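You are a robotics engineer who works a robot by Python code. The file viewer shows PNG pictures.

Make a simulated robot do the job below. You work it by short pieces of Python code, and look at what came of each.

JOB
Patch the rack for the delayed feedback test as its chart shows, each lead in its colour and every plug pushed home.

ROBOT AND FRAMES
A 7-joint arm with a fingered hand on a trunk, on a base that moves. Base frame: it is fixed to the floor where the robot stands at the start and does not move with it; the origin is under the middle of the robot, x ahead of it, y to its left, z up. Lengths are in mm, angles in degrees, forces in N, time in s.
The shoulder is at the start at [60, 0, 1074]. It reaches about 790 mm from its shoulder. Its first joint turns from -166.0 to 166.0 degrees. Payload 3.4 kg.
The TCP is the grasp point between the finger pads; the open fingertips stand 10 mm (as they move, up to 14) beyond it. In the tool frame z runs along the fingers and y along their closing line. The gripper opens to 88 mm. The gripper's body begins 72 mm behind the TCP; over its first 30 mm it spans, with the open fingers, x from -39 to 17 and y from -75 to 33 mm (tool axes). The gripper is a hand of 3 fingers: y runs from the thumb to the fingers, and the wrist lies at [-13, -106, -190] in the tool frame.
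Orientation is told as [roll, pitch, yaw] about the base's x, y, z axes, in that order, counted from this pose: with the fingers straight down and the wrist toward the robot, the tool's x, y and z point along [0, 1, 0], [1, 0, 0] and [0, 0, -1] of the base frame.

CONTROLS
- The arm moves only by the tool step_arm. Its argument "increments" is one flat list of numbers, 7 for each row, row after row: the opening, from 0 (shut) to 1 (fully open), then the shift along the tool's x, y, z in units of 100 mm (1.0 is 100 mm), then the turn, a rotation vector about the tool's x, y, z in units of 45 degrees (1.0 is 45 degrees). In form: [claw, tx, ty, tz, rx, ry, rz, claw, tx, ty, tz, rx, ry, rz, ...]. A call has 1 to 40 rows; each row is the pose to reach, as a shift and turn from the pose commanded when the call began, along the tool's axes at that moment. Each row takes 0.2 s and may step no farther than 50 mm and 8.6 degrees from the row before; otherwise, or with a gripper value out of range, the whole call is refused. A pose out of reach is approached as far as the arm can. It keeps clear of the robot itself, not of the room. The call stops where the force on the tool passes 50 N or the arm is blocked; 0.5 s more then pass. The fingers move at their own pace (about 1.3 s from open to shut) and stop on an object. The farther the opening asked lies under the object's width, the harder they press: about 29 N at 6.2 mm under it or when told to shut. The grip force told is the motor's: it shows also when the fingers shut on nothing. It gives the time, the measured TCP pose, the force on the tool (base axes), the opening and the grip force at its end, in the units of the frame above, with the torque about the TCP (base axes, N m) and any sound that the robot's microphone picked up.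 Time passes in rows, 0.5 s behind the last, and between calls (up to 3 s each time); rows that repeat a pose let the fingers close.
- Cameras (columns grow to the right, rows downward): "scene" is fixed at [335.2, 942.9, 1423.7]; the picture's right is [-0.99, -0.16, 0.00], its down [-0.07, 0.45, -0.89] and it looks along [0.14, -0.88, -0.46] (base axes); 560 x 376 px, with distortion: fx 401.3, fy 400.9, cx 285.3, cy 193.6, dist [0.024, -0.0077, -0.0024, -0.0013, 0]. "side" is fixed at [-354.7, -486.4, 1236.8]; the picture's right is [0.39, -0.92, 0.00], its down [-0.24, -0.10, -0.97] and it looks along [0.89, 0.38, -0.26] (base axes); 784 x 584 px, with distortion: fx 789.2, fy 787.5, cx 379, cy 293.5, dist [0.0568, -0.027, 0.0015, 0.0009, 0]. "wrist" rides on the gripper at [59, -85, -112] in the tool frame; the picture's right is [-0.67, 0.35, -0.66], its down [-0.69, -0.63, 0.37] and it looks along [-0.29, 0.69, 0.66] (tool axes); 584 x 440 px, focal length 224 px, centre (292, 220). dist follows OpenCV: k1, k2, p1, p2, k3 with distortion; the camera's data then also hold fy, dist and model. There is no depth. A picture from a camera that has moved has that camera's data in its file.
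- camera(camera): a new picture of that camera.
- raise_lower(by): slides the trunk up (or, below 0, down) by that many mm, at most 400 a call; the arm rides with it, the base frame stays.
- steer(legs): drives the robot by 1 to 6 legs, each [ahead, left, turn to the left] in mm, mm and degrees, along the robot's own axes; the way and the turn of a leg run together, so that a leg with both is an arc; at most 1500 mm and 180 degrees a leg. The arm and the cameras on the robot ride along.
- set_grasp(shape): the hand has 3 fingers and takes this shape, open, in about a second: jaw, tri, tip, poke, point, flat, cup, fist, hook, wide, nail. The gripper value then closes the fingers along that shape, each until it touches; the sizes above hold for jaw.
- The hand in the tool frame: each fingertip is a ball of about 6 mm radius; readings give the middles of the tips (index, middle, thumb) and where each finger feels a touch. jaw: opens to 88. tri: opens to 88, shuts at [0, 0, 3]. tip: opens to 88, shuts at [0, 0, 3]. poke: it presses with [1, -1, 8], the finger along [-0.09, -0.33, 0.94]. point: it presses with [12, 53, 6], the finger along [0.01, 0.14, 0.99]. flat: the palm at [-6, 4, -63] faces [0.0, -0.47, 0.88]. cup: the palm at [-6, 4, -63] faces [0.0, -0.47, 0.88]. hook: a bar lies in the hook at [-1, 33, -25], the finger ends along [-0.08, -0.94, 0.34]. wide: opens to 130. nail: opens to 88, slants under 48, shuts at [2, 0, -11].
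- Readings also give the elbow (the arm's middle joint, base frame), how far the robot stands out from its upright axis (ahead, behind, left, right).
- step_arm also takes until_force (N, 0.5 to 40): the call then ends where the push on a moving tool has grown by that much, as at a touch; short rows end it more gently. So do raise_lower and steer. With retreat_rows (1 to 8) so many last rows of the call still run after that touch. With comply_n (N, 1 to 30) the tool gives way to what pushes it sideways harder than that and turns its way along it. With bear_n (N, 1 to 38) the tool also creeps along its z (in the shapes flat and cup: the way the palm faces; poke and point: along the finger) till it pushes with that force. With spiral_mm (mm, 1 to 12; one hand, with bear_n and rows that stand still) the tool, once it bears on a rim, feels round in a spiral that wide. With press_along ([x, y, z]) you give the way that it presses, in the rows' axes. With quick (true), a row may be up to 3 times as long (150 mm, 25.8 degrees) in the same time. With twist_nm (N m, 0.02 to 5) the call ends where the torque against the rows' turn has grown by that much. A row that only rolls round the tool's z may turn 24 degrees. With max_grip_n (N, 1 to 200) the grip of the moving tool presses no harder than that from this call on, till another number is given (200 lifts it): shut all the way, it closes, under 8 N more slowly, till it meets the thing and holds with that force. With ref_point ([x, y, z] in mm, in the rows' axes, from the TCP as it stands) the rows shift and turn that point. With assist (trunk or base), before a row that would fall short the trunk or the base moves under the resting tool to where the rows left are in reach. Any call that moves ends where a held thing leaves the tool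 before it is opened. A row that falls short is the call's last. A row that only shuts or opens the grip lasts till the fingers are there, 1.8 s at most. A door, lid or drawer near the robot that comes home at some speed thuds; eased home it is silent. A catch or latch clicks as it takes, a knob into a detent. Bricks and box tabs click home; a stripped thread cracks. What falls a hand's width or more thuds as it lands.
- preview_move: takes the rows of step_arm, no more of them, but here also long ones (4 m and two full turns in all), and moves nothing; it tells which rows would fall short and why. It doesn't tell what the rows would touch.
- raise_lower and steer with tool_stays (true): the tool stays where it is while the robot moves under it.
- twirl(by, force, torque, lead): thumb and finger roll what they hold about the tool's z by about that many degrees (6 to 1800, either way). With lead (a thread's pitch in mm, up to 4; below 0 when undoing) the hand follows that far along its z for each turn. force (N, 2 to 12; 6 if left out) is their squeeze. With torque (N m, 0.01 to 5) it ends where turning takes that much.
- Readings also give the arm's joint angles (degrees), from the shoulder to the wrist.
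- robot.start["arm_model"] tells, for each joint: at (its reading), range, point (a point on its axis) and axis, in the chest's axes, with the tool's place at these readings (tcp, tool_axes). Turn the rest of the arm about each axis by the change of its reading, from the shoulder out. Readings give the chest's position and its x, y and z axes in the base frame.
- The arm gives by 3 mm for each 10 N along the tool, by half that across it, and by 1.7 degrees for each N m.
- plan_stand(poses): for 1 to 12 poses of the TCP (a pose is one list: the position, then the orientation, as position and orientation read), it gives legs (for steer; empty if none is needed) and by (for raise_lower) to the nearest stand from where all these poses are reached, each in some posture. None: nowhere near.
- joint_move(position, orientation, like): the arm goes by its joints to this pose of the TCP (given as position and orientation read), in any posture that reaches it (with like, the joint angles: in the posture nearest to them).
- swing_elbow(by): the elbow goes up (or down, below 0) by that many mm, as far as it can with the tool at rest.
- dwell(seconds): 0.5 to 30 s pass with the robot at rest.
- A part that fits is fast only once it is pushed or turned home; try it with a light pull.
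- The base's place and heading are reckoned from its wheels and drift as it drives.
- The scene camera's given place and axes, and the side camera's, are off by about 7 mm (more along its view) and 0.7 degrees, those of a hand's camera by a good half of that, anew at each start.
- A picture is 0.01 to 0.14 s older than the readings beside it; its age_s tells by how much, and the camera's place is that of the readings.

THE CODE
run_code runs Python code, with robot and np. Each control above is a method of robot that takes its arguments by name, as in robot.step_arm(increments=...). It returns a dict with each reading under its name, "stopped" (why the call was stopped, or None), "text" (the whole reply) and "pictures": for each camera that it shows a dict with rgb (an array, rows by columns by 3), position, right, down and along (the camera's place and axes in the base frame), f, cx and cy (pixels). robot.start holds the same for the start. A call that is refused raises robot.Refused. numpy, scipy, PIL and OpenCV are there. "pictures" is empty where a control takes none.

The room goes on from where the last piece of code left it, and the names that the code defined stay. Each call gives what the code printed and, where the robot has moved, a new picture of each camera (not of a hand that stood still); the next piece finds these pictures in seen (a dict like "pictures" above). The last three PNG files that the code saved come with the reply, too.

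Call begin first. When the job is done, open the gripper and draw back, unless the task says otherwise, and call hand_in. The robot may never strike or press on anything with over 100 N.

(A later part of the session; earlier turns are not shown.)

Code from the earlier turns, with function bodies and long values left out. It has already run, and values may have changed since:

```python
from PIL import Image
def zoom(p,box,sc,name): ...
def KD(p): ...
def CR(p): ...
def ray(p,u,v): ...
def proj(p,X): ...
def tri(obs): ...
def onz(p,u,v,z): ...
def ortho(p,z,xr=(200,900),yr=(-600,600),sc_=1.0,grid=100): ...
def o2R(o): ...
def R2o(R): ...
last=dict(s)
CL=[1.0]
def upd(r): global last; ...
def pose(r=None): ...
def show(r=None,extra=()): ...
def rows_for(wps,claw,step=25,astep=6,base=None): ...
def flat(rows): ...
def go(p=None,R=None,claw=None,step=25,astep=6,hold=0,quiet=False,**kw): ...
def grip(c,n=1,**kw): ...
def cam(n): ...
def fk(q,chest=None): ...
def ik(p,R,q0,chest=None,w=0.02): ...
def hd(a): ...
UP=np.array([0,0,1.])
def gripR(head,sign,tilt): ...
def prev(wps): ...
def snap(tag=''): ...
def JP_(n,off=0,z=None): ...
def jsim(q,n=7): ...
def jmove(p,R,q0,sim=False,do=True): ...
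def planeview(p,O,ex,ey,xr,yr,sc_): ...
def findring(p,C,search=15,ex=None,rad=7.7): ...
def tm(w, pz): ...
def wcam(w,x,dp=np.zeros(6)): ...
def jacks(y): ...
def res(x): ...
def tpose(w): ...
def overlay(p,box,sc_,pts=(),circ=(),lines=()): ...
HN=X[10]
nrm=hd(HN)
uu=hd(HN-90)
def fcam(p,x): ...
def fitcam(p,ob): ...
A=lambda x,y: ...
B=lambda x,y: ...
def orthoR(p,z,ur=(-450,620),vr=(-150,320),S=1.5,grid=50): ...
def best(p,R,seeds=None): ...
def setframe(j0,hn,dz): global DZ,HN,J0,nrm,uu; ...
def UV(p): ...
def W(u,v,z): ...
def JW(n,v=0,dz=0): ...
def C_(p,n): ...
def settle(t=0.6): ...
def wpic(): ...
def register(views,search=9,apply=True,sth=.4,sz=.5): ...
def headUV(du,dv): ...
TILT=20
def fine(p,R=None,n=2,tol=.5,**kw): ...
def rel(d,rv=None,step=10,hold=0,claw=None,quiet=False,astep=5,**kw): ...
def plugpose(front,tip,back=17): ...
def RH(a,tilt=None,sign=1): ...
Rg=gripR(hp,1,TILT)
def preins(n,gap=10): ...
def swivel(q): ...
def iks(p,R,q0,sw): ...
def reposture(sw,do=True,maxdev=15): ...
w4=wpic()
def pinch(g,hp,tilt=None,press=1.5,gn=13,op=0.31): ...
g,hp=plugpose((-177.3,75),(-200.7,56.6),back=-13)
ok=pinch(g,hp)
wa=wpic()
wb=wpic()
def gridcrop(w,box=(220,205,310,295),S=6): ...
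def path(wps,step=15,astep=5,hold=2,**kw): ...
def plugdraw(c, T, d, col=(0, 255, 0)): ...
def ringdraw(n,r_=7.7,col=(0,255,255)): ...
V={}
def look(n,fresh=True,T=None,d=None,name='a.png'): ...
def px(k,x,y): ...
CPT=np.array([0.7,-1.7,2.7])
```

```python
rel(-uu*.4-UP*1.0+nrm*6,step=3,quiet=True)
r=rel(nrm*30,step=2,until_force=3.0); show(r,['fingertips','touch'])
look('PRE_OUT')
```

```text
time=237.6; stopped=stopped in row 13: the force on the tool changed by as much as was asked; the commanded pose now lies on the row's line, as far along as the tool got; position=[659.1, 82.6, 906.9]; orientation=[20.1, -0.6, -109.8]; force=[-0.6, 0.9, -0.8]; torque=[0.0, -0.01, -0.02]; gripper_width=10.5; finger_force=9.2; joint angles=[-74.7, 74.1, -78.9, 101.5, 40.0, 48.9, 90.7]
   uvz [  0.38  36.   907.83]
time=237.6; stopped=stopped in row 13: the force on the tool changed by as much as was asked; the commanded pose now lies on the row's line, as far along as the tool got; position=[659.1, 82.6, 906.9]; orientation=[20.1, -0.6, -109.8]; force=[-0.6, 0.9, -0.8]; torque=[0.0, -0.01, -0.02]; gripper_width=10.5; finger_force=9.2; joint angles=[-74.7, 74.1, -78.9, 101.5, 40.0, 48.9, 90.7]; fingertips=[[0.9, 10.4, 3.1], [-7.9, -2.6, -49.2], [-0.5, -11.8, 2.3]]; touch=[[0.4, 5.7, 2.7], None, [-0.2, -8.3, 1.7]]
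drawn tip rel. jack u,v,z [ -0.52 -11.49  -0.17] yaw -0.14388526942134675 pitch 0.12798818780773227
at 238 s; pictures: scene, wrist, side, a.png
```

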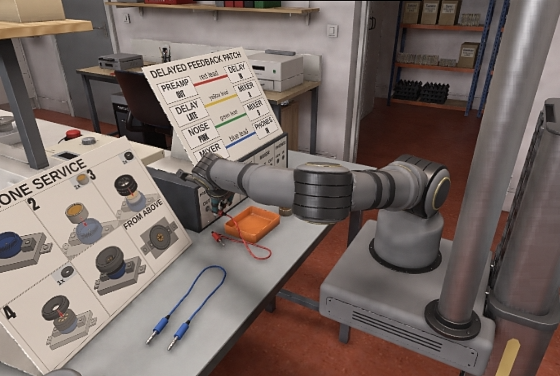

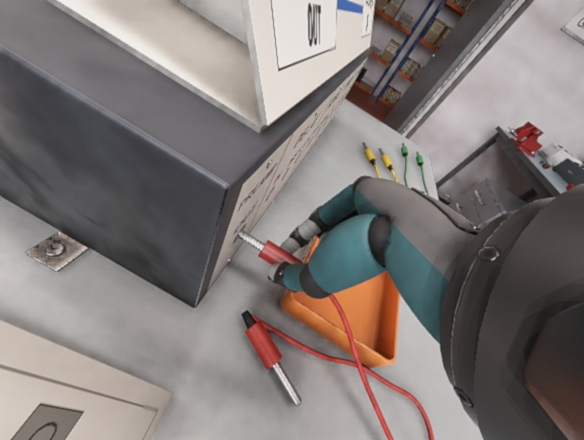

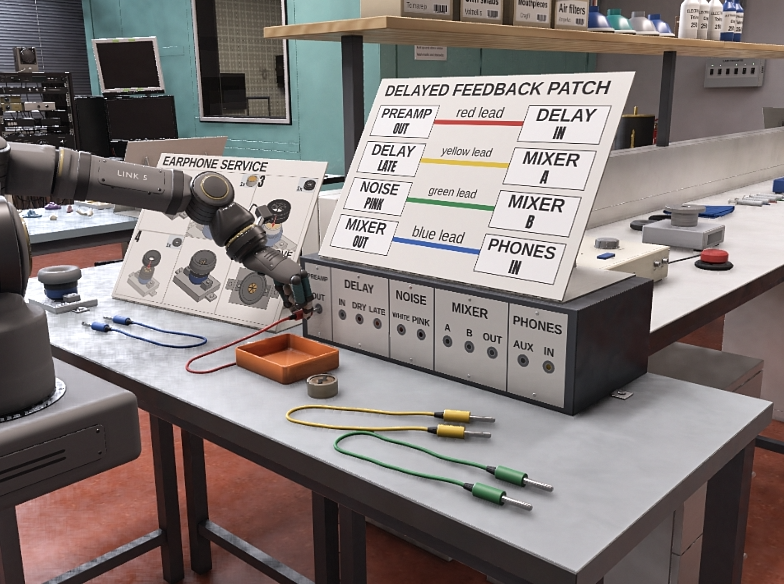

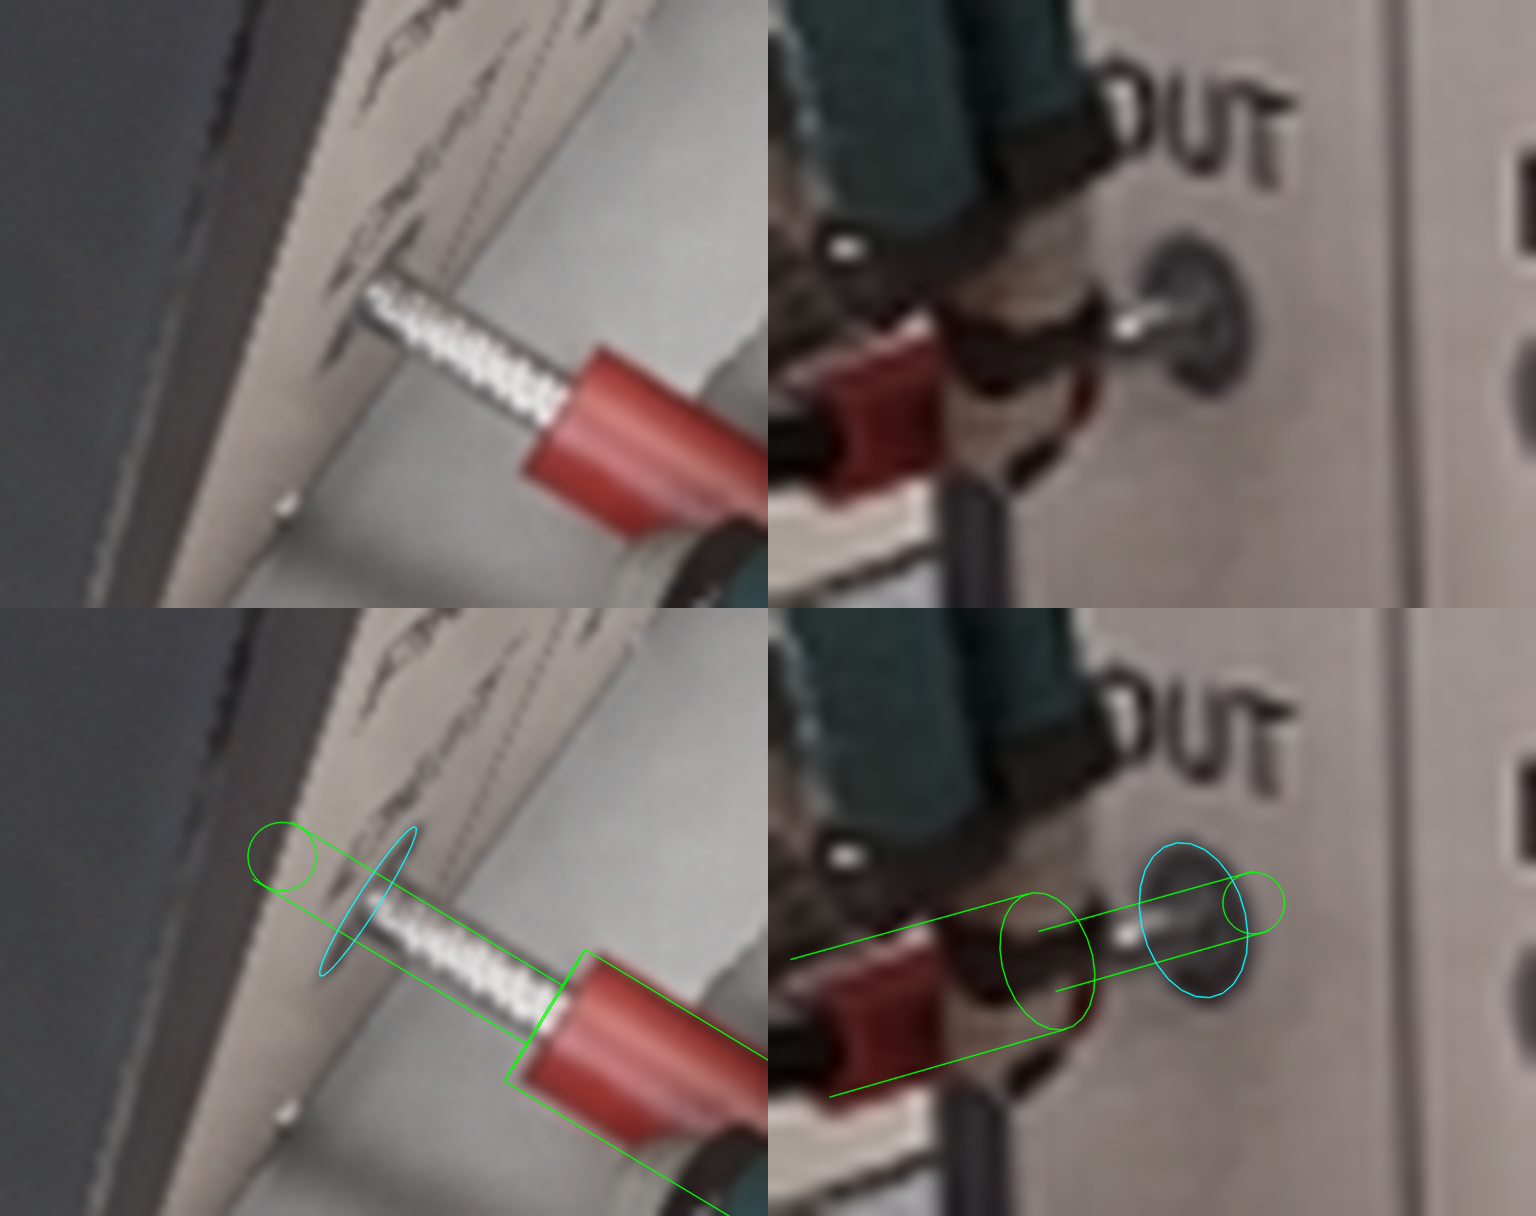

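```python
def snd(r):
    return [l for l in r['text'].split('\n') if any(k in l.lower() for k in ('sound','click','thud','hear','crack'))]
def fuv(f): f=np.array(f,float); return np.array([f@uu,-f@nrm,f[2]]).round(1)
r=grip(0.0,2,max_grip_n=30)
for i in range(4):
    r=rel(nrm*3,step=1.5,hold=2,quiet=True,until_force=10)
    print(UV(pose()[0]),'F',fuv(r.get('mean force') or r['force']),r['gripper_width'],r['finger_force'],r['fingertips'][0],r['fingertips'][2],snd(r))
    if r['stopped']: break
look('PRE_OUT')
```

```text
[  1.13  34.24 908.13] F [0.6 3.9 0.3] 6.7 28.4 [0.8, 8.6, 2.9] [-0.4, -10.0, 2.2] []
[  1.81  31.98 908.23] F [-0.1  5.1  0.4] 6.7 29.1 [0.8, 8.6, 2.9] [-1.8, -9.6, 0.9] []
[  0.62  29.54 908.73] F [0.5 5.3 0.9] 6.7 29.2 [0.8, 8.6, 2.9] [-1.8, -9.6, 0.9] []
[  1.92  27.8  908.53] F [-1.3  9.6  1.3] 6.7 29.1 [0.8, 8.6, 2.9] [-1.8, -9.6, 0.9] []
drawn tip rel. jack u,v,z [ -0.77 -20.33   0.97] yaw -0.09337477815867871 pitch 0.04752909209254265
at 243 s; pictures: scene, wrist, side, a.png
```

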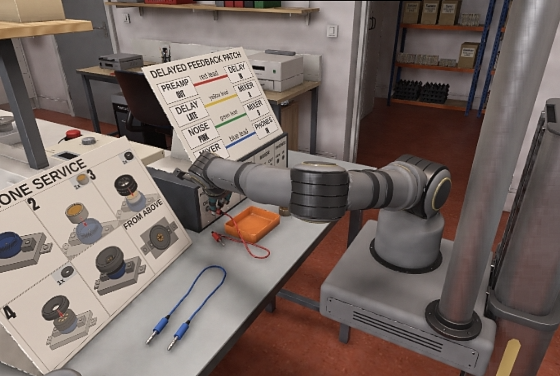

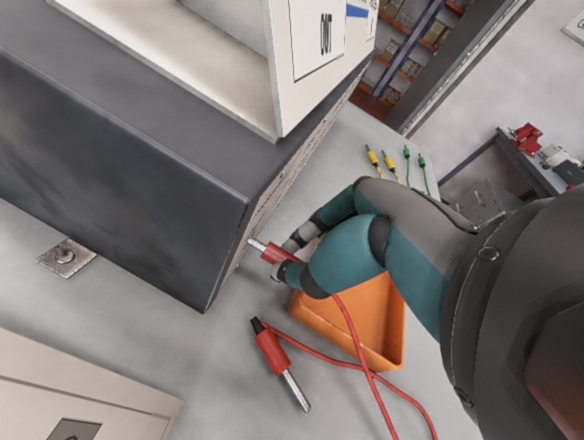

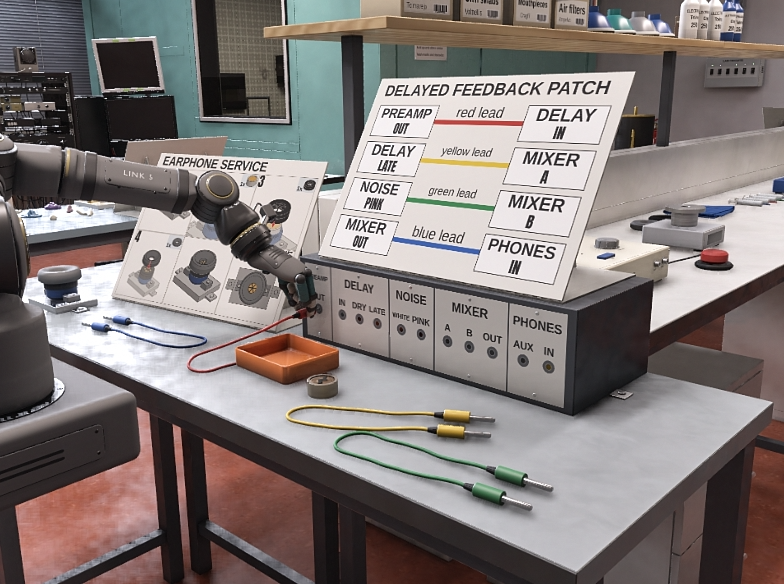

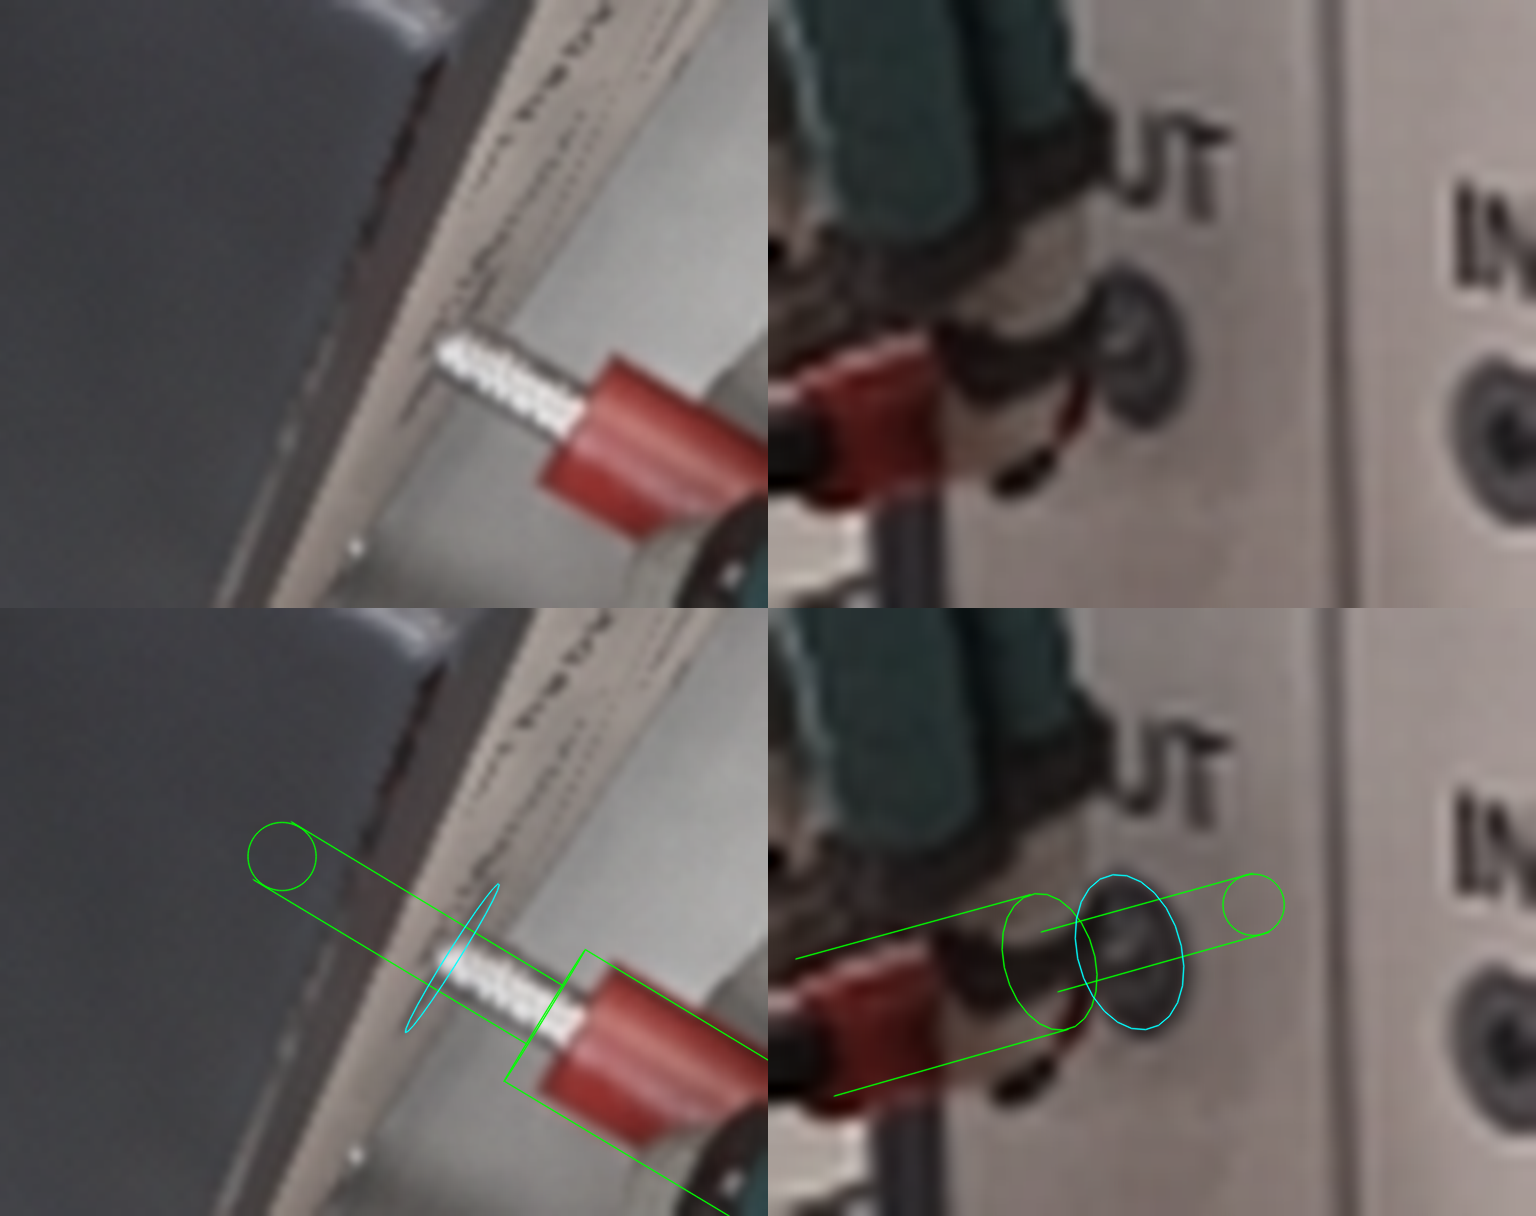

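```python
for i in range(6):
    r=rel(nrm*2.5,step=1.25,hold=2,quiet=True,until_force=12)
    F=fuv(r.get('mean force') or r['force'])
    print(UV(pose()[0]),'F',F,r['gripper_width'],r['finger_force'],r['fingertips'][0],r['fingertips'][2],snd(r))
    if r['stopped'] or F[1]>20: break
look('PRE_OUT'); print(r['text'])
```

```text
[  1.1   26.4  908.43] F [-0.8 12.3  1.8] 6.7 29.0 [0.8, 8.6, 2.9] [-1.8, -9.6, 0.9] []
[  1.53  24.33 908.03] F [-1.9 15.   2.2] 6.7 28.8 [0.8, 8.6, 2.9] [-1.8, -9.6, 0.9] []
[  0.03  20.73 908.23] F [-0.3 11.3  1.4] 6.7 28.9 [0.8, 8.6, 2.9] [-0.1, -9.7, 0.2] []
[  0.12  17.4  909.13] F [-0.5  9.5  0.1] 6.7 28.8 [0.8, 8.6, 2.9] [-0.3, -10.3, 3.1] []
[  1.83  15.63 908.63] F [-1.5 11.5  0.9] 6.7 29.2 [0.8, 8.6, 2.9] [-1.4, -9.7, 1.3] ['heard: snap']
[  0.2   14.93 909.93] F [-2.4 15.6  2.4] 6.7 28.8 [0.8, 8.6, 2.9] [-1.4, -9.7, 1.3] []
drawn tip rel. jack u,v,z [ -0.18 -32.35   1.59] yaw -0.21418467188422607 pitch -0.2544850002002254
time: 249.6
position: [679.0, 75.7, 909.0]
orientation: [19.8, -0.5, -109.9]
force: [-14.8, 6.9, 2.0]
mean force: [-13.91, 7.45, 2.35]
torque: [0.02, 0.04, -0.05]
gripper_width: 6.7
finger_force: 28.8
shape: tip
fingertips: [[0.8, 8.6, 2.9], [-7.9, -2.6, -49.2], [-1.4, -9.7, 1.3]]
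touch: [[0.7, 5.6, 3.7], -, [-0.6, -7.8, 2.1]]
joint angles: [-69.5, 75.2, -78.2, 94.5, 39.4, 51.2, 91.4]
elbow: [394.6, 377.1, 1137.2]
joints allow a turn about the tool's z of: [110.0, -360.0]
trunk travel left (down, up): [-553.0, 37.0]
robot x, y, heading: [152.0, 225.6, -19.7]
stands out: [579.0, 268.0, 297.0, 278.0]
chest position: [146.9, 227.7, 1079.8]
chest axes: [[0.9412, -0.3379, 0.0024], [0.3379, 0.9412, -0.0013], [-0.0018, 0.0021, 1.0]]
at 250 s; pictures: scene, wrist, side, a.png
```

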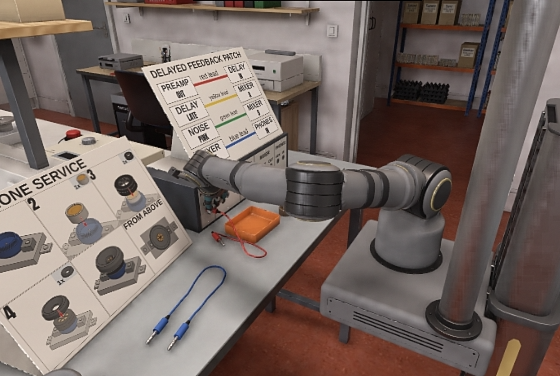

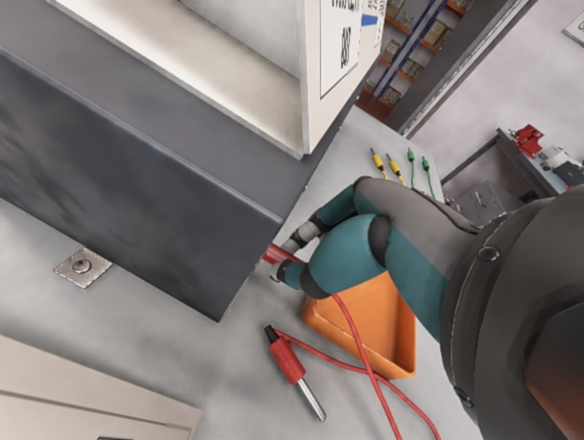

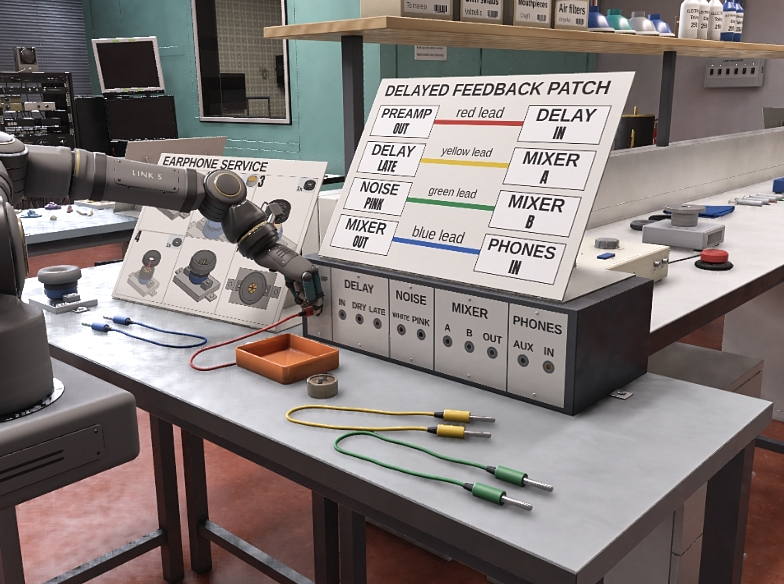

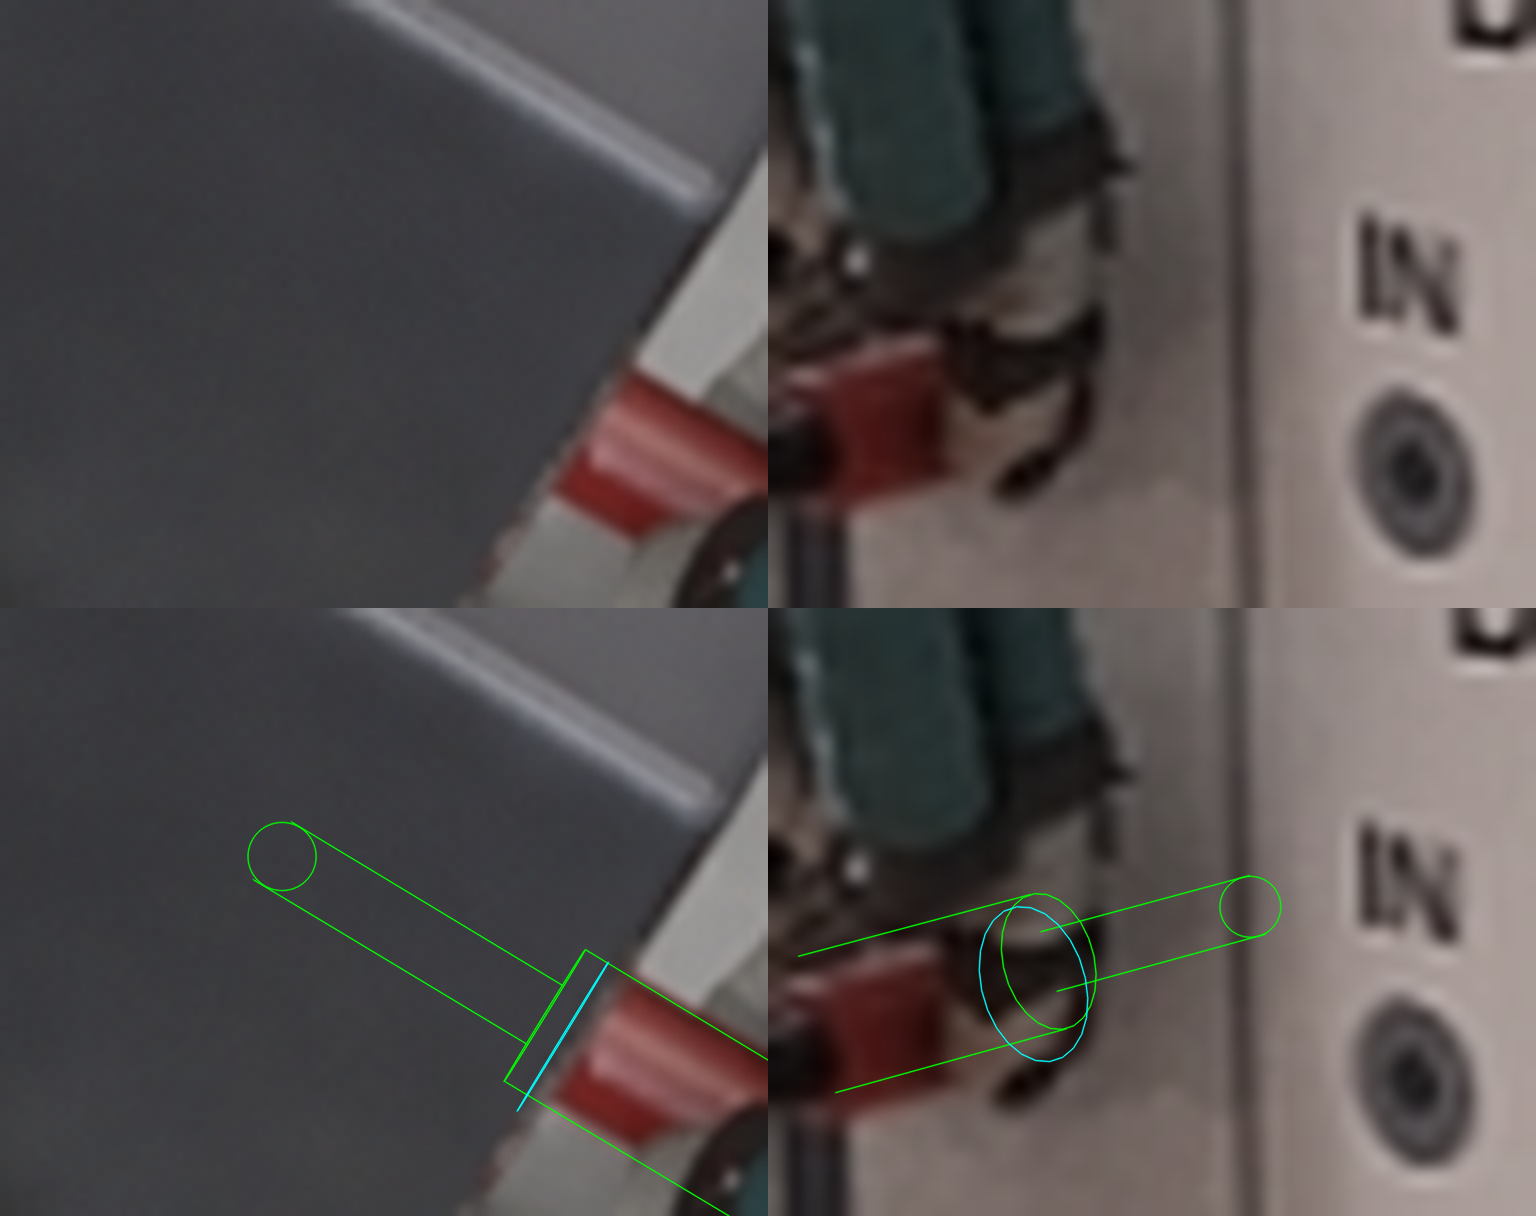

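```python
def stat(r):
    F=fuv(r.get('mean force') or r['force']); print(UV(pose()[0]),'F',F,r['gripper_width'],r['finger_force'],snd(r)); return F
stat(rel(nrm*1.5,step=1.5,hold=2,quiet=True,until_force=10))
def release():
    for i in range(4):
        F=fuv(last.get('mean force') or last['force'])
        if F[1]<2.5: break
        stat(rel(-nrm*min(5,F[1]/2.6),step=2.5,hold=2,quiet=True))
    grip(0.0,2,max_grip_n=6); stat(grip(0.29,2))
    stat(rel(UP*30-nrm*14,step=6,quiet=True))
release()
go(W(0,75,950),RH(0),step=15); settle(); w5=wpic(); s_=cam('side')
cw=proj(w5,JW('PRE_OUT',10)).astype(int); cs=proj(C_(s_,'side'),JW('PRE_OUT',10)).astype(int)
Image.fromarray(np.hstack([overlay(w5,(cw[0]-48,cw[1]-38,cw[0]+48,cw[1]+38),8),overlay(s_,(cs[0]-24,cs[1]-19,cs[0]+24,cs[1]+19),16)])).save('a.png')
Image.fromarray(orthoR(w5,858,(-140,100),(-10,280),4,20)).save('b.png')
```

```text
[  0.78  13.88 907.53] F [-1.3 16.7  3.1] 6.6 29.0 []
[  0.58  15.12 908.33] F [-2.   7.2  2.5] 6.6 28.8 []
[  0.56  15.65 908.23] F [-0.2  2.6  2. ] 6.6 29.2 []
[  0.53  15.88 908.13] F [0.3 1.5 2.3] 6.6 29.2 []
[  1.91  15.28 907.73] F [0.1 0.3 0.9] 25.5 0.0 []
[  0.79  30.01 937.03] F [-0.2  0.2  0.5] 25.1 0.0 []
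time=258.5; stopped=None; position=[621.3, 95.7, 950.3]; orientation=[20.0, 0.5, -109.6]; force=[-0.2, -0.2, 0.2]; torque=[0.02, -0.02, 0.01]; gripper_width=25.1; finger_force=0.1; joint angles=[-84.0, 67.4, -85.5, 111.1, 36.1, 50.3, 88.1]
at 259 s; pictures: scene, wrist, side, a.png, b.png
```

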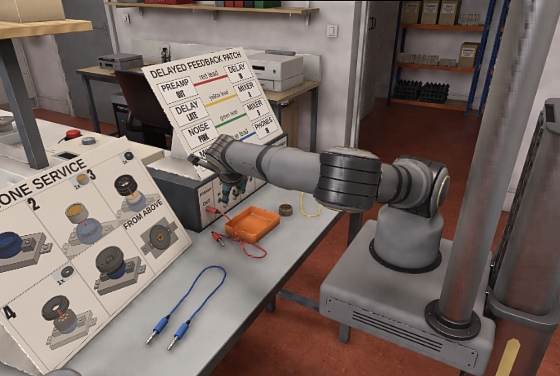

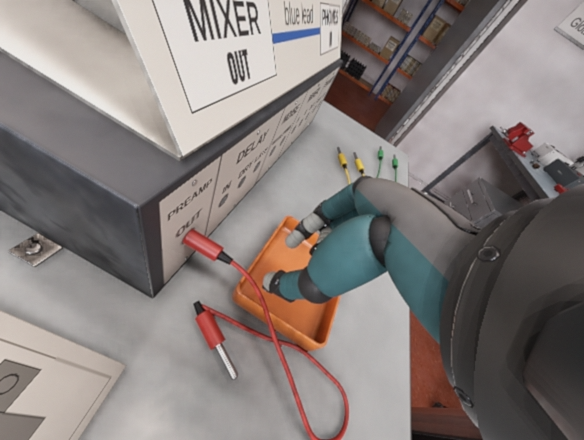

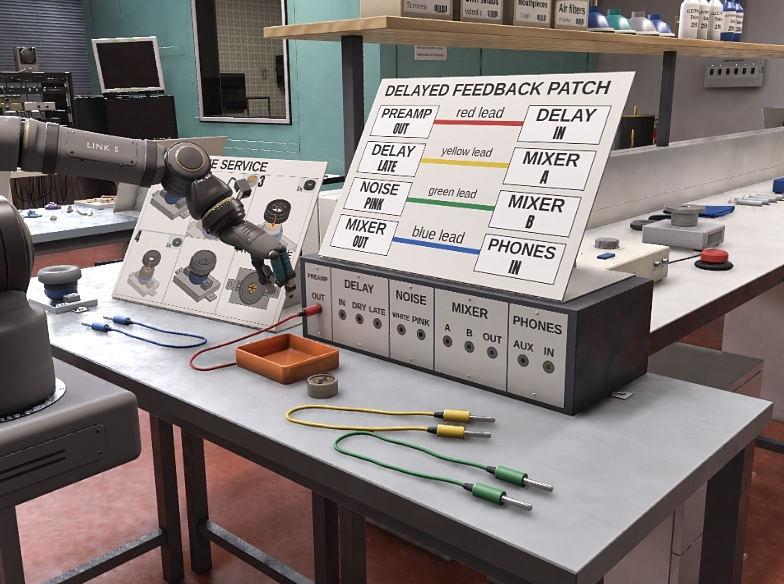

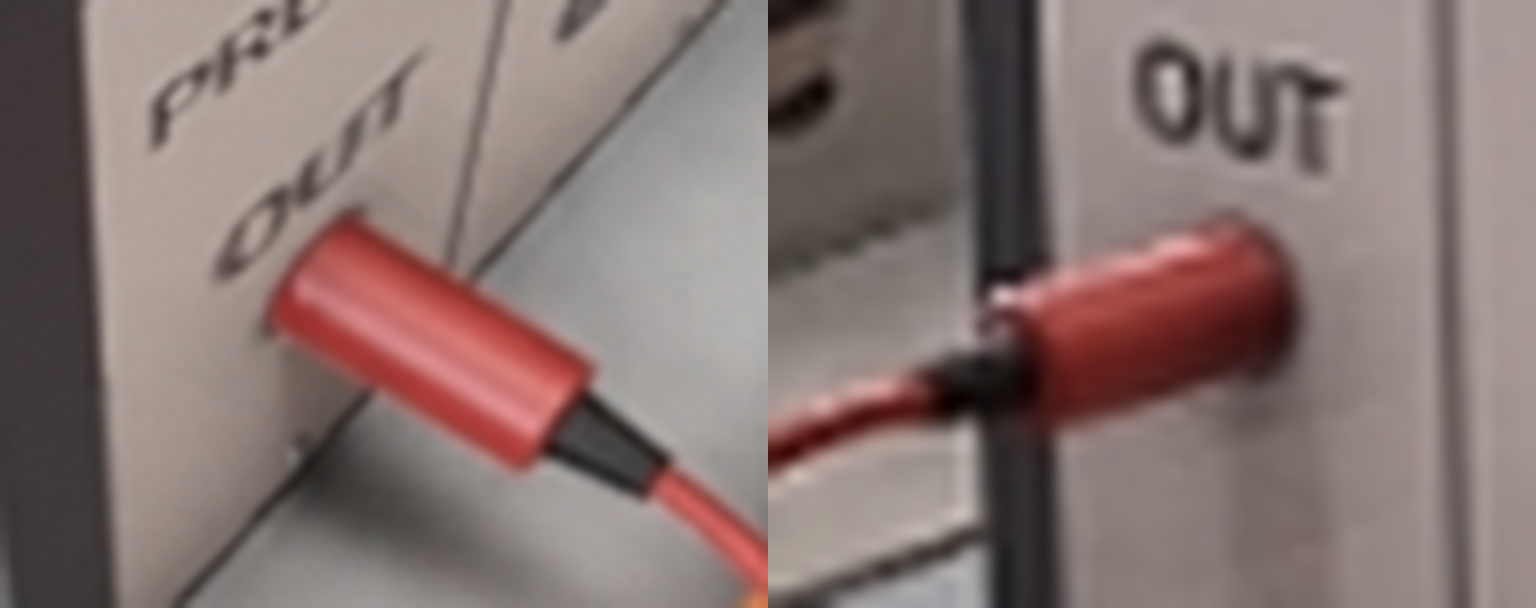

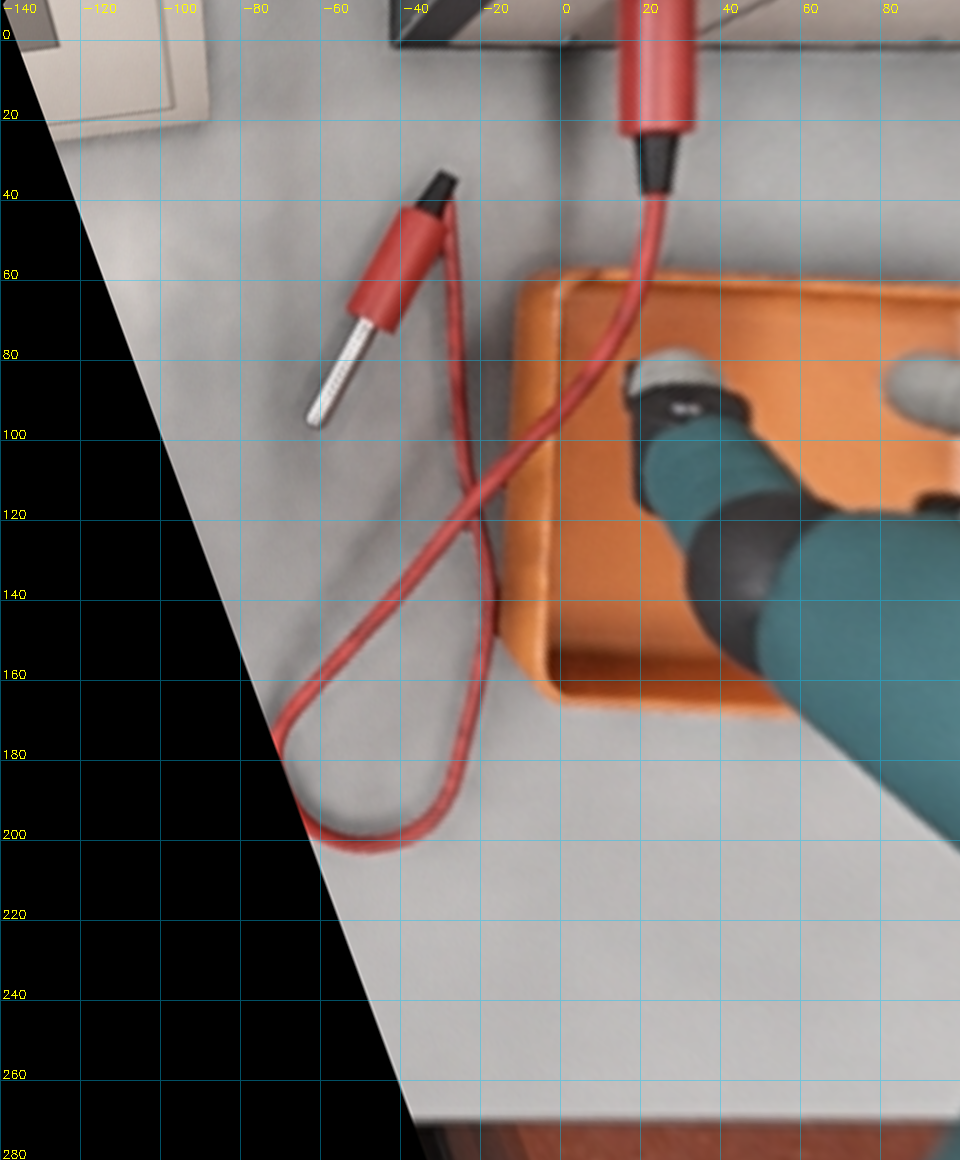

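```python
g,hp=plugpose((-47.3,69.8),(-62,97),back=-14); print(g,hp-HN)
Rq=gripR(hp,1,0)
go(W(-40,120,985),RH(60,10))
go(W(*g,960),Rq)
go(W(*g,900),Rq,step=15,claw=0.24); settle(); w5=wpic(); print(UV(last['elbow']))
Image.fromarray(orthoR(w5,858,(-110,10),(10,130),7,10)).save('a.png')
```

```text
[-53.96  82.12] 151.6113865905672
time=261.8; stopped=None; position=[594.1, 149.1, 984.1]; orientation=[9.7, -0.1, -49.4]; force=[-0.6, -0.5, 0.3]; torque=[-0.01, -0.01, 0.02]; gripper_width=25.1; finger_force=0.1; joint angles=[-108.8, 28.1, -98.6, 131.9, 21.8, 20.1, 32.0]
time=265.4; stopped=None; position=[634.9, 149.0, 958.9]; orientation=[0.5, 0.0, 41.9]; force=[0.1, -0.9, -0.8]; torque=[0.0, -0.04, 0.02]; gripper_width=25.1; finger_force=0.1; joint angles=[-36.7, 25.7, -44.3, 108.7, 67.1, 56.7, -105.9]
time=266.8; stopped=None; position=[631.2, 149.3, 899.4]; orientation=[-0.2, -0.1, 42.0]; force=[0.7, 0.3, 1.0]; torque=[0.0, 0.02, -0.02]; gripper_width=21.9; finger_force=0.1; joint angles=[-31.8, 32.7, -38.3, 111.2, 77.0, 52.7, -117.2]
[ -31.    354.39 1282.73]
at 267 s; pictures: scene, wrist, side, a.png
```

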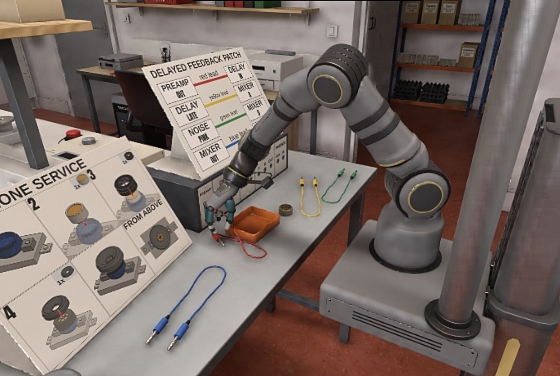

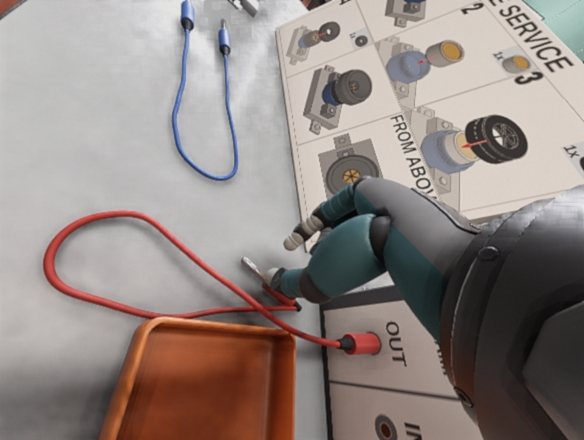

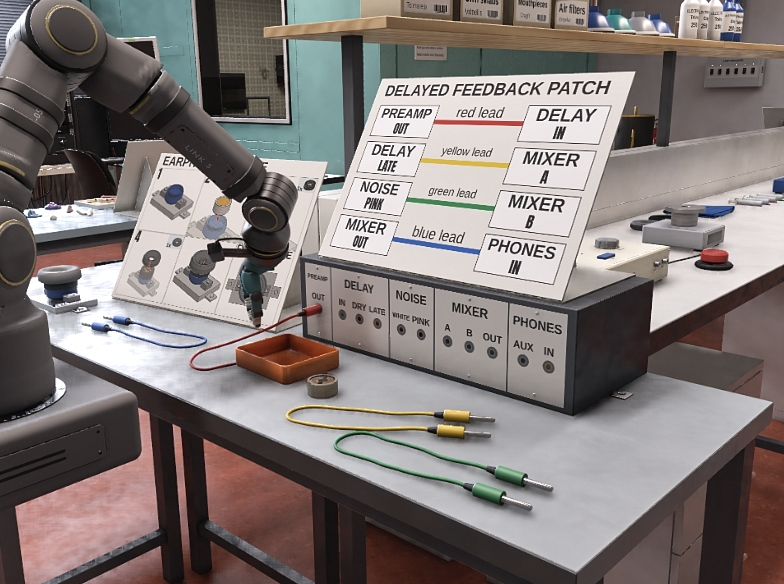

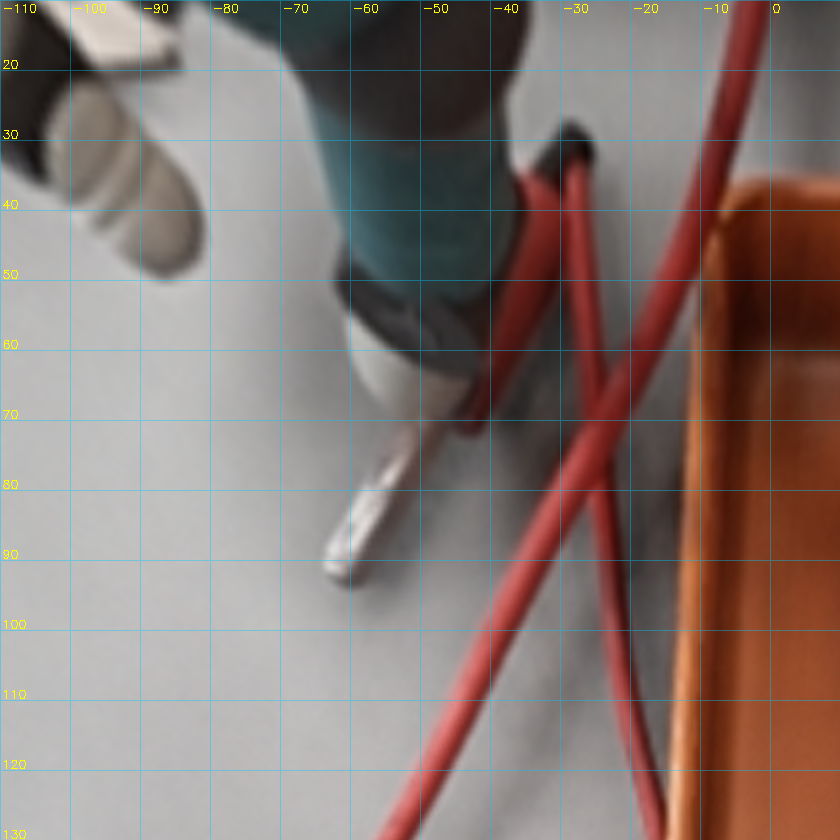

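```python
g=np.array([-55,80.]); G=W(*g,860)
go(G+UP*10,Rq,step=8,hold=2,quiet=True)
r=rel(-UP*15,step=1.2,until_force=2.0); print(r.get('touch'))
r=grip(0.0,2,max_grip_n=8); show(r,['fingertips','touch'])
w6=wpic(); z=UV(pose()[0])[2]
if r['gripper_width']>1.5:
    path([(W(-55,80,z+3),Rq),(W(-75,88,z+3),RH(125,0)),(W(-105,72,z+3),RH(78,0)),(W(-105,72,z+.5),RH(78,0))],step=5,astep=3.5)
    w7=wpic()
    grip(0.26,2); rel(UP*45,step=10)
settle(); w8=wpic()
Image.fromarray(np.hstack([gridcrop(w) for w in (w6,w7)])).save('b.png')
Image.fromarray(orthoR(w8,858,(-150,10),(10,170),6,10)).save('a.png')
```

```text
time=271.2; stopped=stopped in row 11: the force on the tool changed by as much as was asked; the commanded pose now lies on the row's line, as far along as the tool got; position=[639.0, 150.4, 859.9]; orientation=[-0.1, -0.2, 41.8]; force=[0.3, 0.4, 2.0]; torque=[-0.02, 0.03, 0.02]; gripper_width=20.0; finger_force=0.0; joint angles=[-28.4, 39.1, -34.1, 109.5, 83.0, 51.3, -122.8]
   uvz [-56.75  77.68 860.83]
[[1.9, 17.9, 9.5], None, [2.7, -20.4, 9.9]]
time=272.2; stopped=None; position=[639.3, 150.4, 860.0]; orientation=[-0.1, -0.2, 41.8]; force=[0.8, -0.2, 2.8]; torque=[0.03, 0.0, 0.02]; gripper_width=2.9; finger_force=7.7; joint angles=[-28.4, 39.1, -34.0, 109.5, 83.1, 51.3, -122.9]; fingertips=[[1.4, 5.1, 4.5], [-7.2, -2.4, -39.7], [0.5, -9.6, 1.8]]; touch=[[2.1, 4.5, 7.6], None, [0.5, -4.1, 4.1]]
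time=277.6; stopped=None; position=[659.6, 192.8, 861.6]; orientation=[-0.3, -0.2, -31.2]; force=[0.4, -0.4, 0.7]; torque=[0.04, -0.05, 0.02]; gripper_width=1.4; finger_force=8.0; joint angles=[-57.2, 35.0, -36.0, 117.1, 137.0, -6.9, -95.6]
   uvz [-103.6    72.5   862.53]
time=281.0; stopped=None; position=[659.4, 192.5, 905.1]; orientation=[-0.4, 0.0, -31.2]; force=[0.1, 0.2, 1.1]; torque=[0.0, 0.0, 0.01]; gripper_width=24.0; finger_force=0.2; joint angles=[-51.7, 25.0, -29.9, 117.3, 136.5, -15.0, -101.5]
   uvz [-103.25   72.59  906.03]
at 282 s; pictures: scene, wrist, side, b.png, a.png
```

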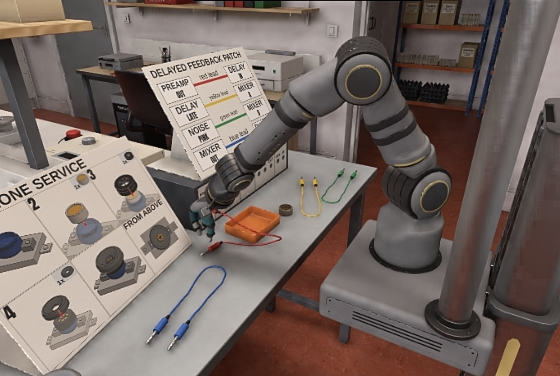

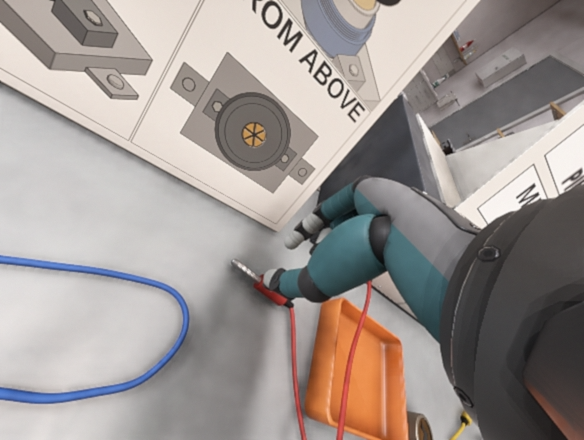

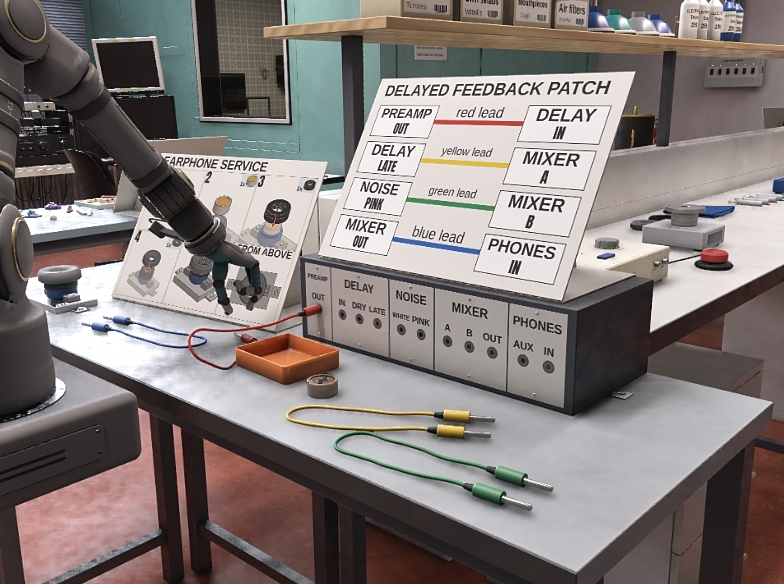

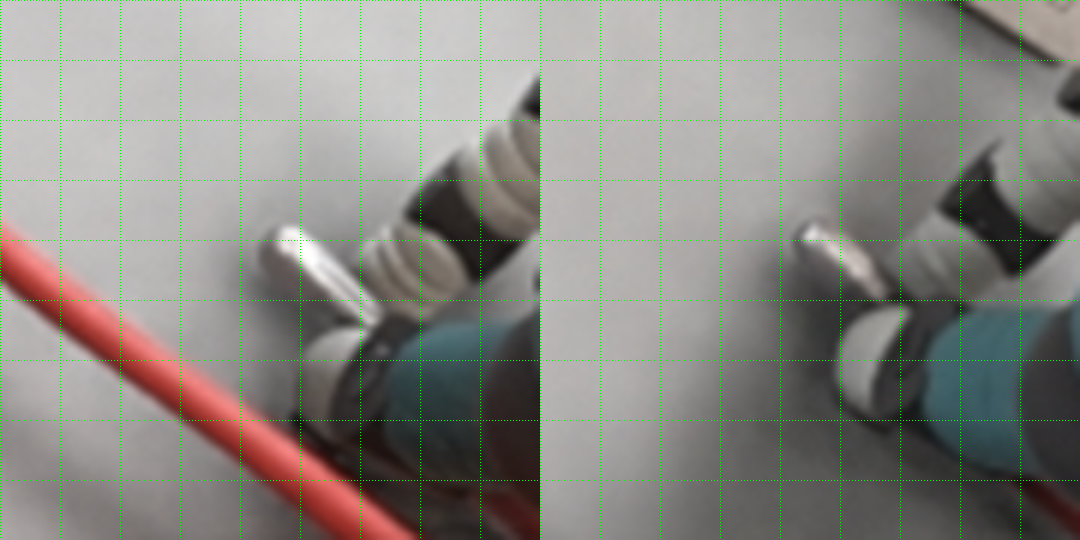

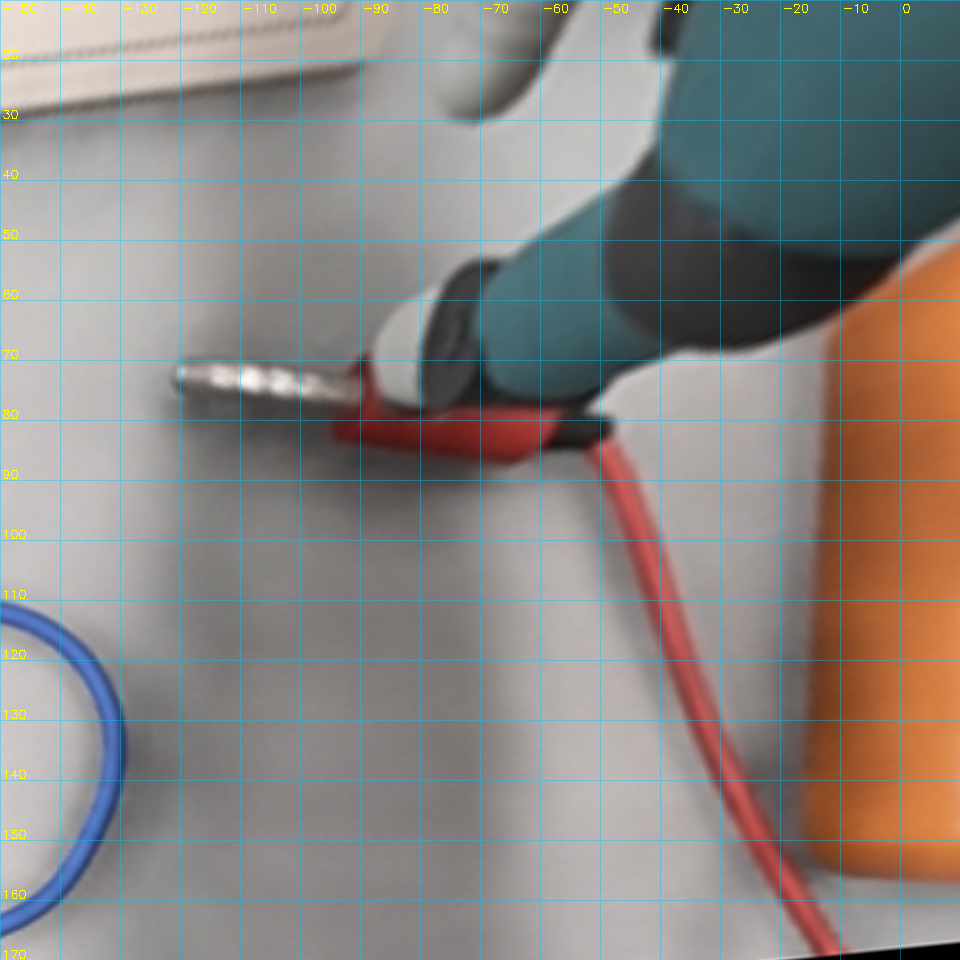

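```python
go(W(-100,120,1000),RH(83,10))
p,R=pose(); q=np.array(last['joint angles']); 
q2,e=iks(p,R,np.array([q[0],q[1],q[2],q[3],q[4]-180,-q[5],q[6]+180]),swivel(q)); print(q,q2,e); jsim(q2)
```

```text
time=283.1; stopped=None; position=[613.4, 205.2, 999.0]; orientation=[9.9, -0.1, -26.8]; force=[0.5, -0.1, 0.5]; torque=[-0.02, 0.01, -0.03]; gripper_width=24.0; finger_force=0.0; joint angles=[-48.5, -3.0, -27.1, 129.3, 146.2, -19.1, -119.9]
[ -48.5   -3.   -27.1  129.3  146.2  -19.1 -119.9] [-47.21  -3.13 -25.86 129.38 -34.19  19.2   60.38] 0.0003019389004687955
  tcp [613.69 206.28 998.44] cam [ 555.12  278.92 1119.06] wrist [ 498.66  213.09 1183.15] elbow [ 229.27  201.44 1341.19]
  tcp [ 644.58  202.79 1022.05] cam [ 565.85  277.62 1129.08] wrist [ 498.57  213.04 1183.21] elbow [ 229.15  201.43 1341.2 ]
  tcp [ 660.72  221.78 1038.36] cam [ 565.96  284.96 1139.77] wrist [ 498.49  212.98 1183.27] elbow [ 229.04  201.42 1341.21]
  tcp [ 657.67  245.62 1038.57] cam [ 558.77  293.33 1144.37] wrist [ 498.41  212.93 1183.34] elbow [ 228.93  201.41 1341.22]
  tcp [ 640.83  255.7  1024.5 ] cam [ 551.24  296.67 1140.9 ] wrist [ 498.34  212.87 1183.41] elbow [ 228.81  201.4  1341.23]
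  tcp [ 621.94  241.62 1006.66] cam [ 549.07  292.01 1130.78] wrist [ 498.26  212.82 1183.48] elbow [ 228.7   201.4  1341.24]
  tcp [613.4 205.2 999. ] cam [ 554.86  278.32 1119.33] wrist [ 498.19  212.77 1183.56] elbow [ 228.58  201.39 1341.25]
at 283 s; pictures: scene, wrist, side
```

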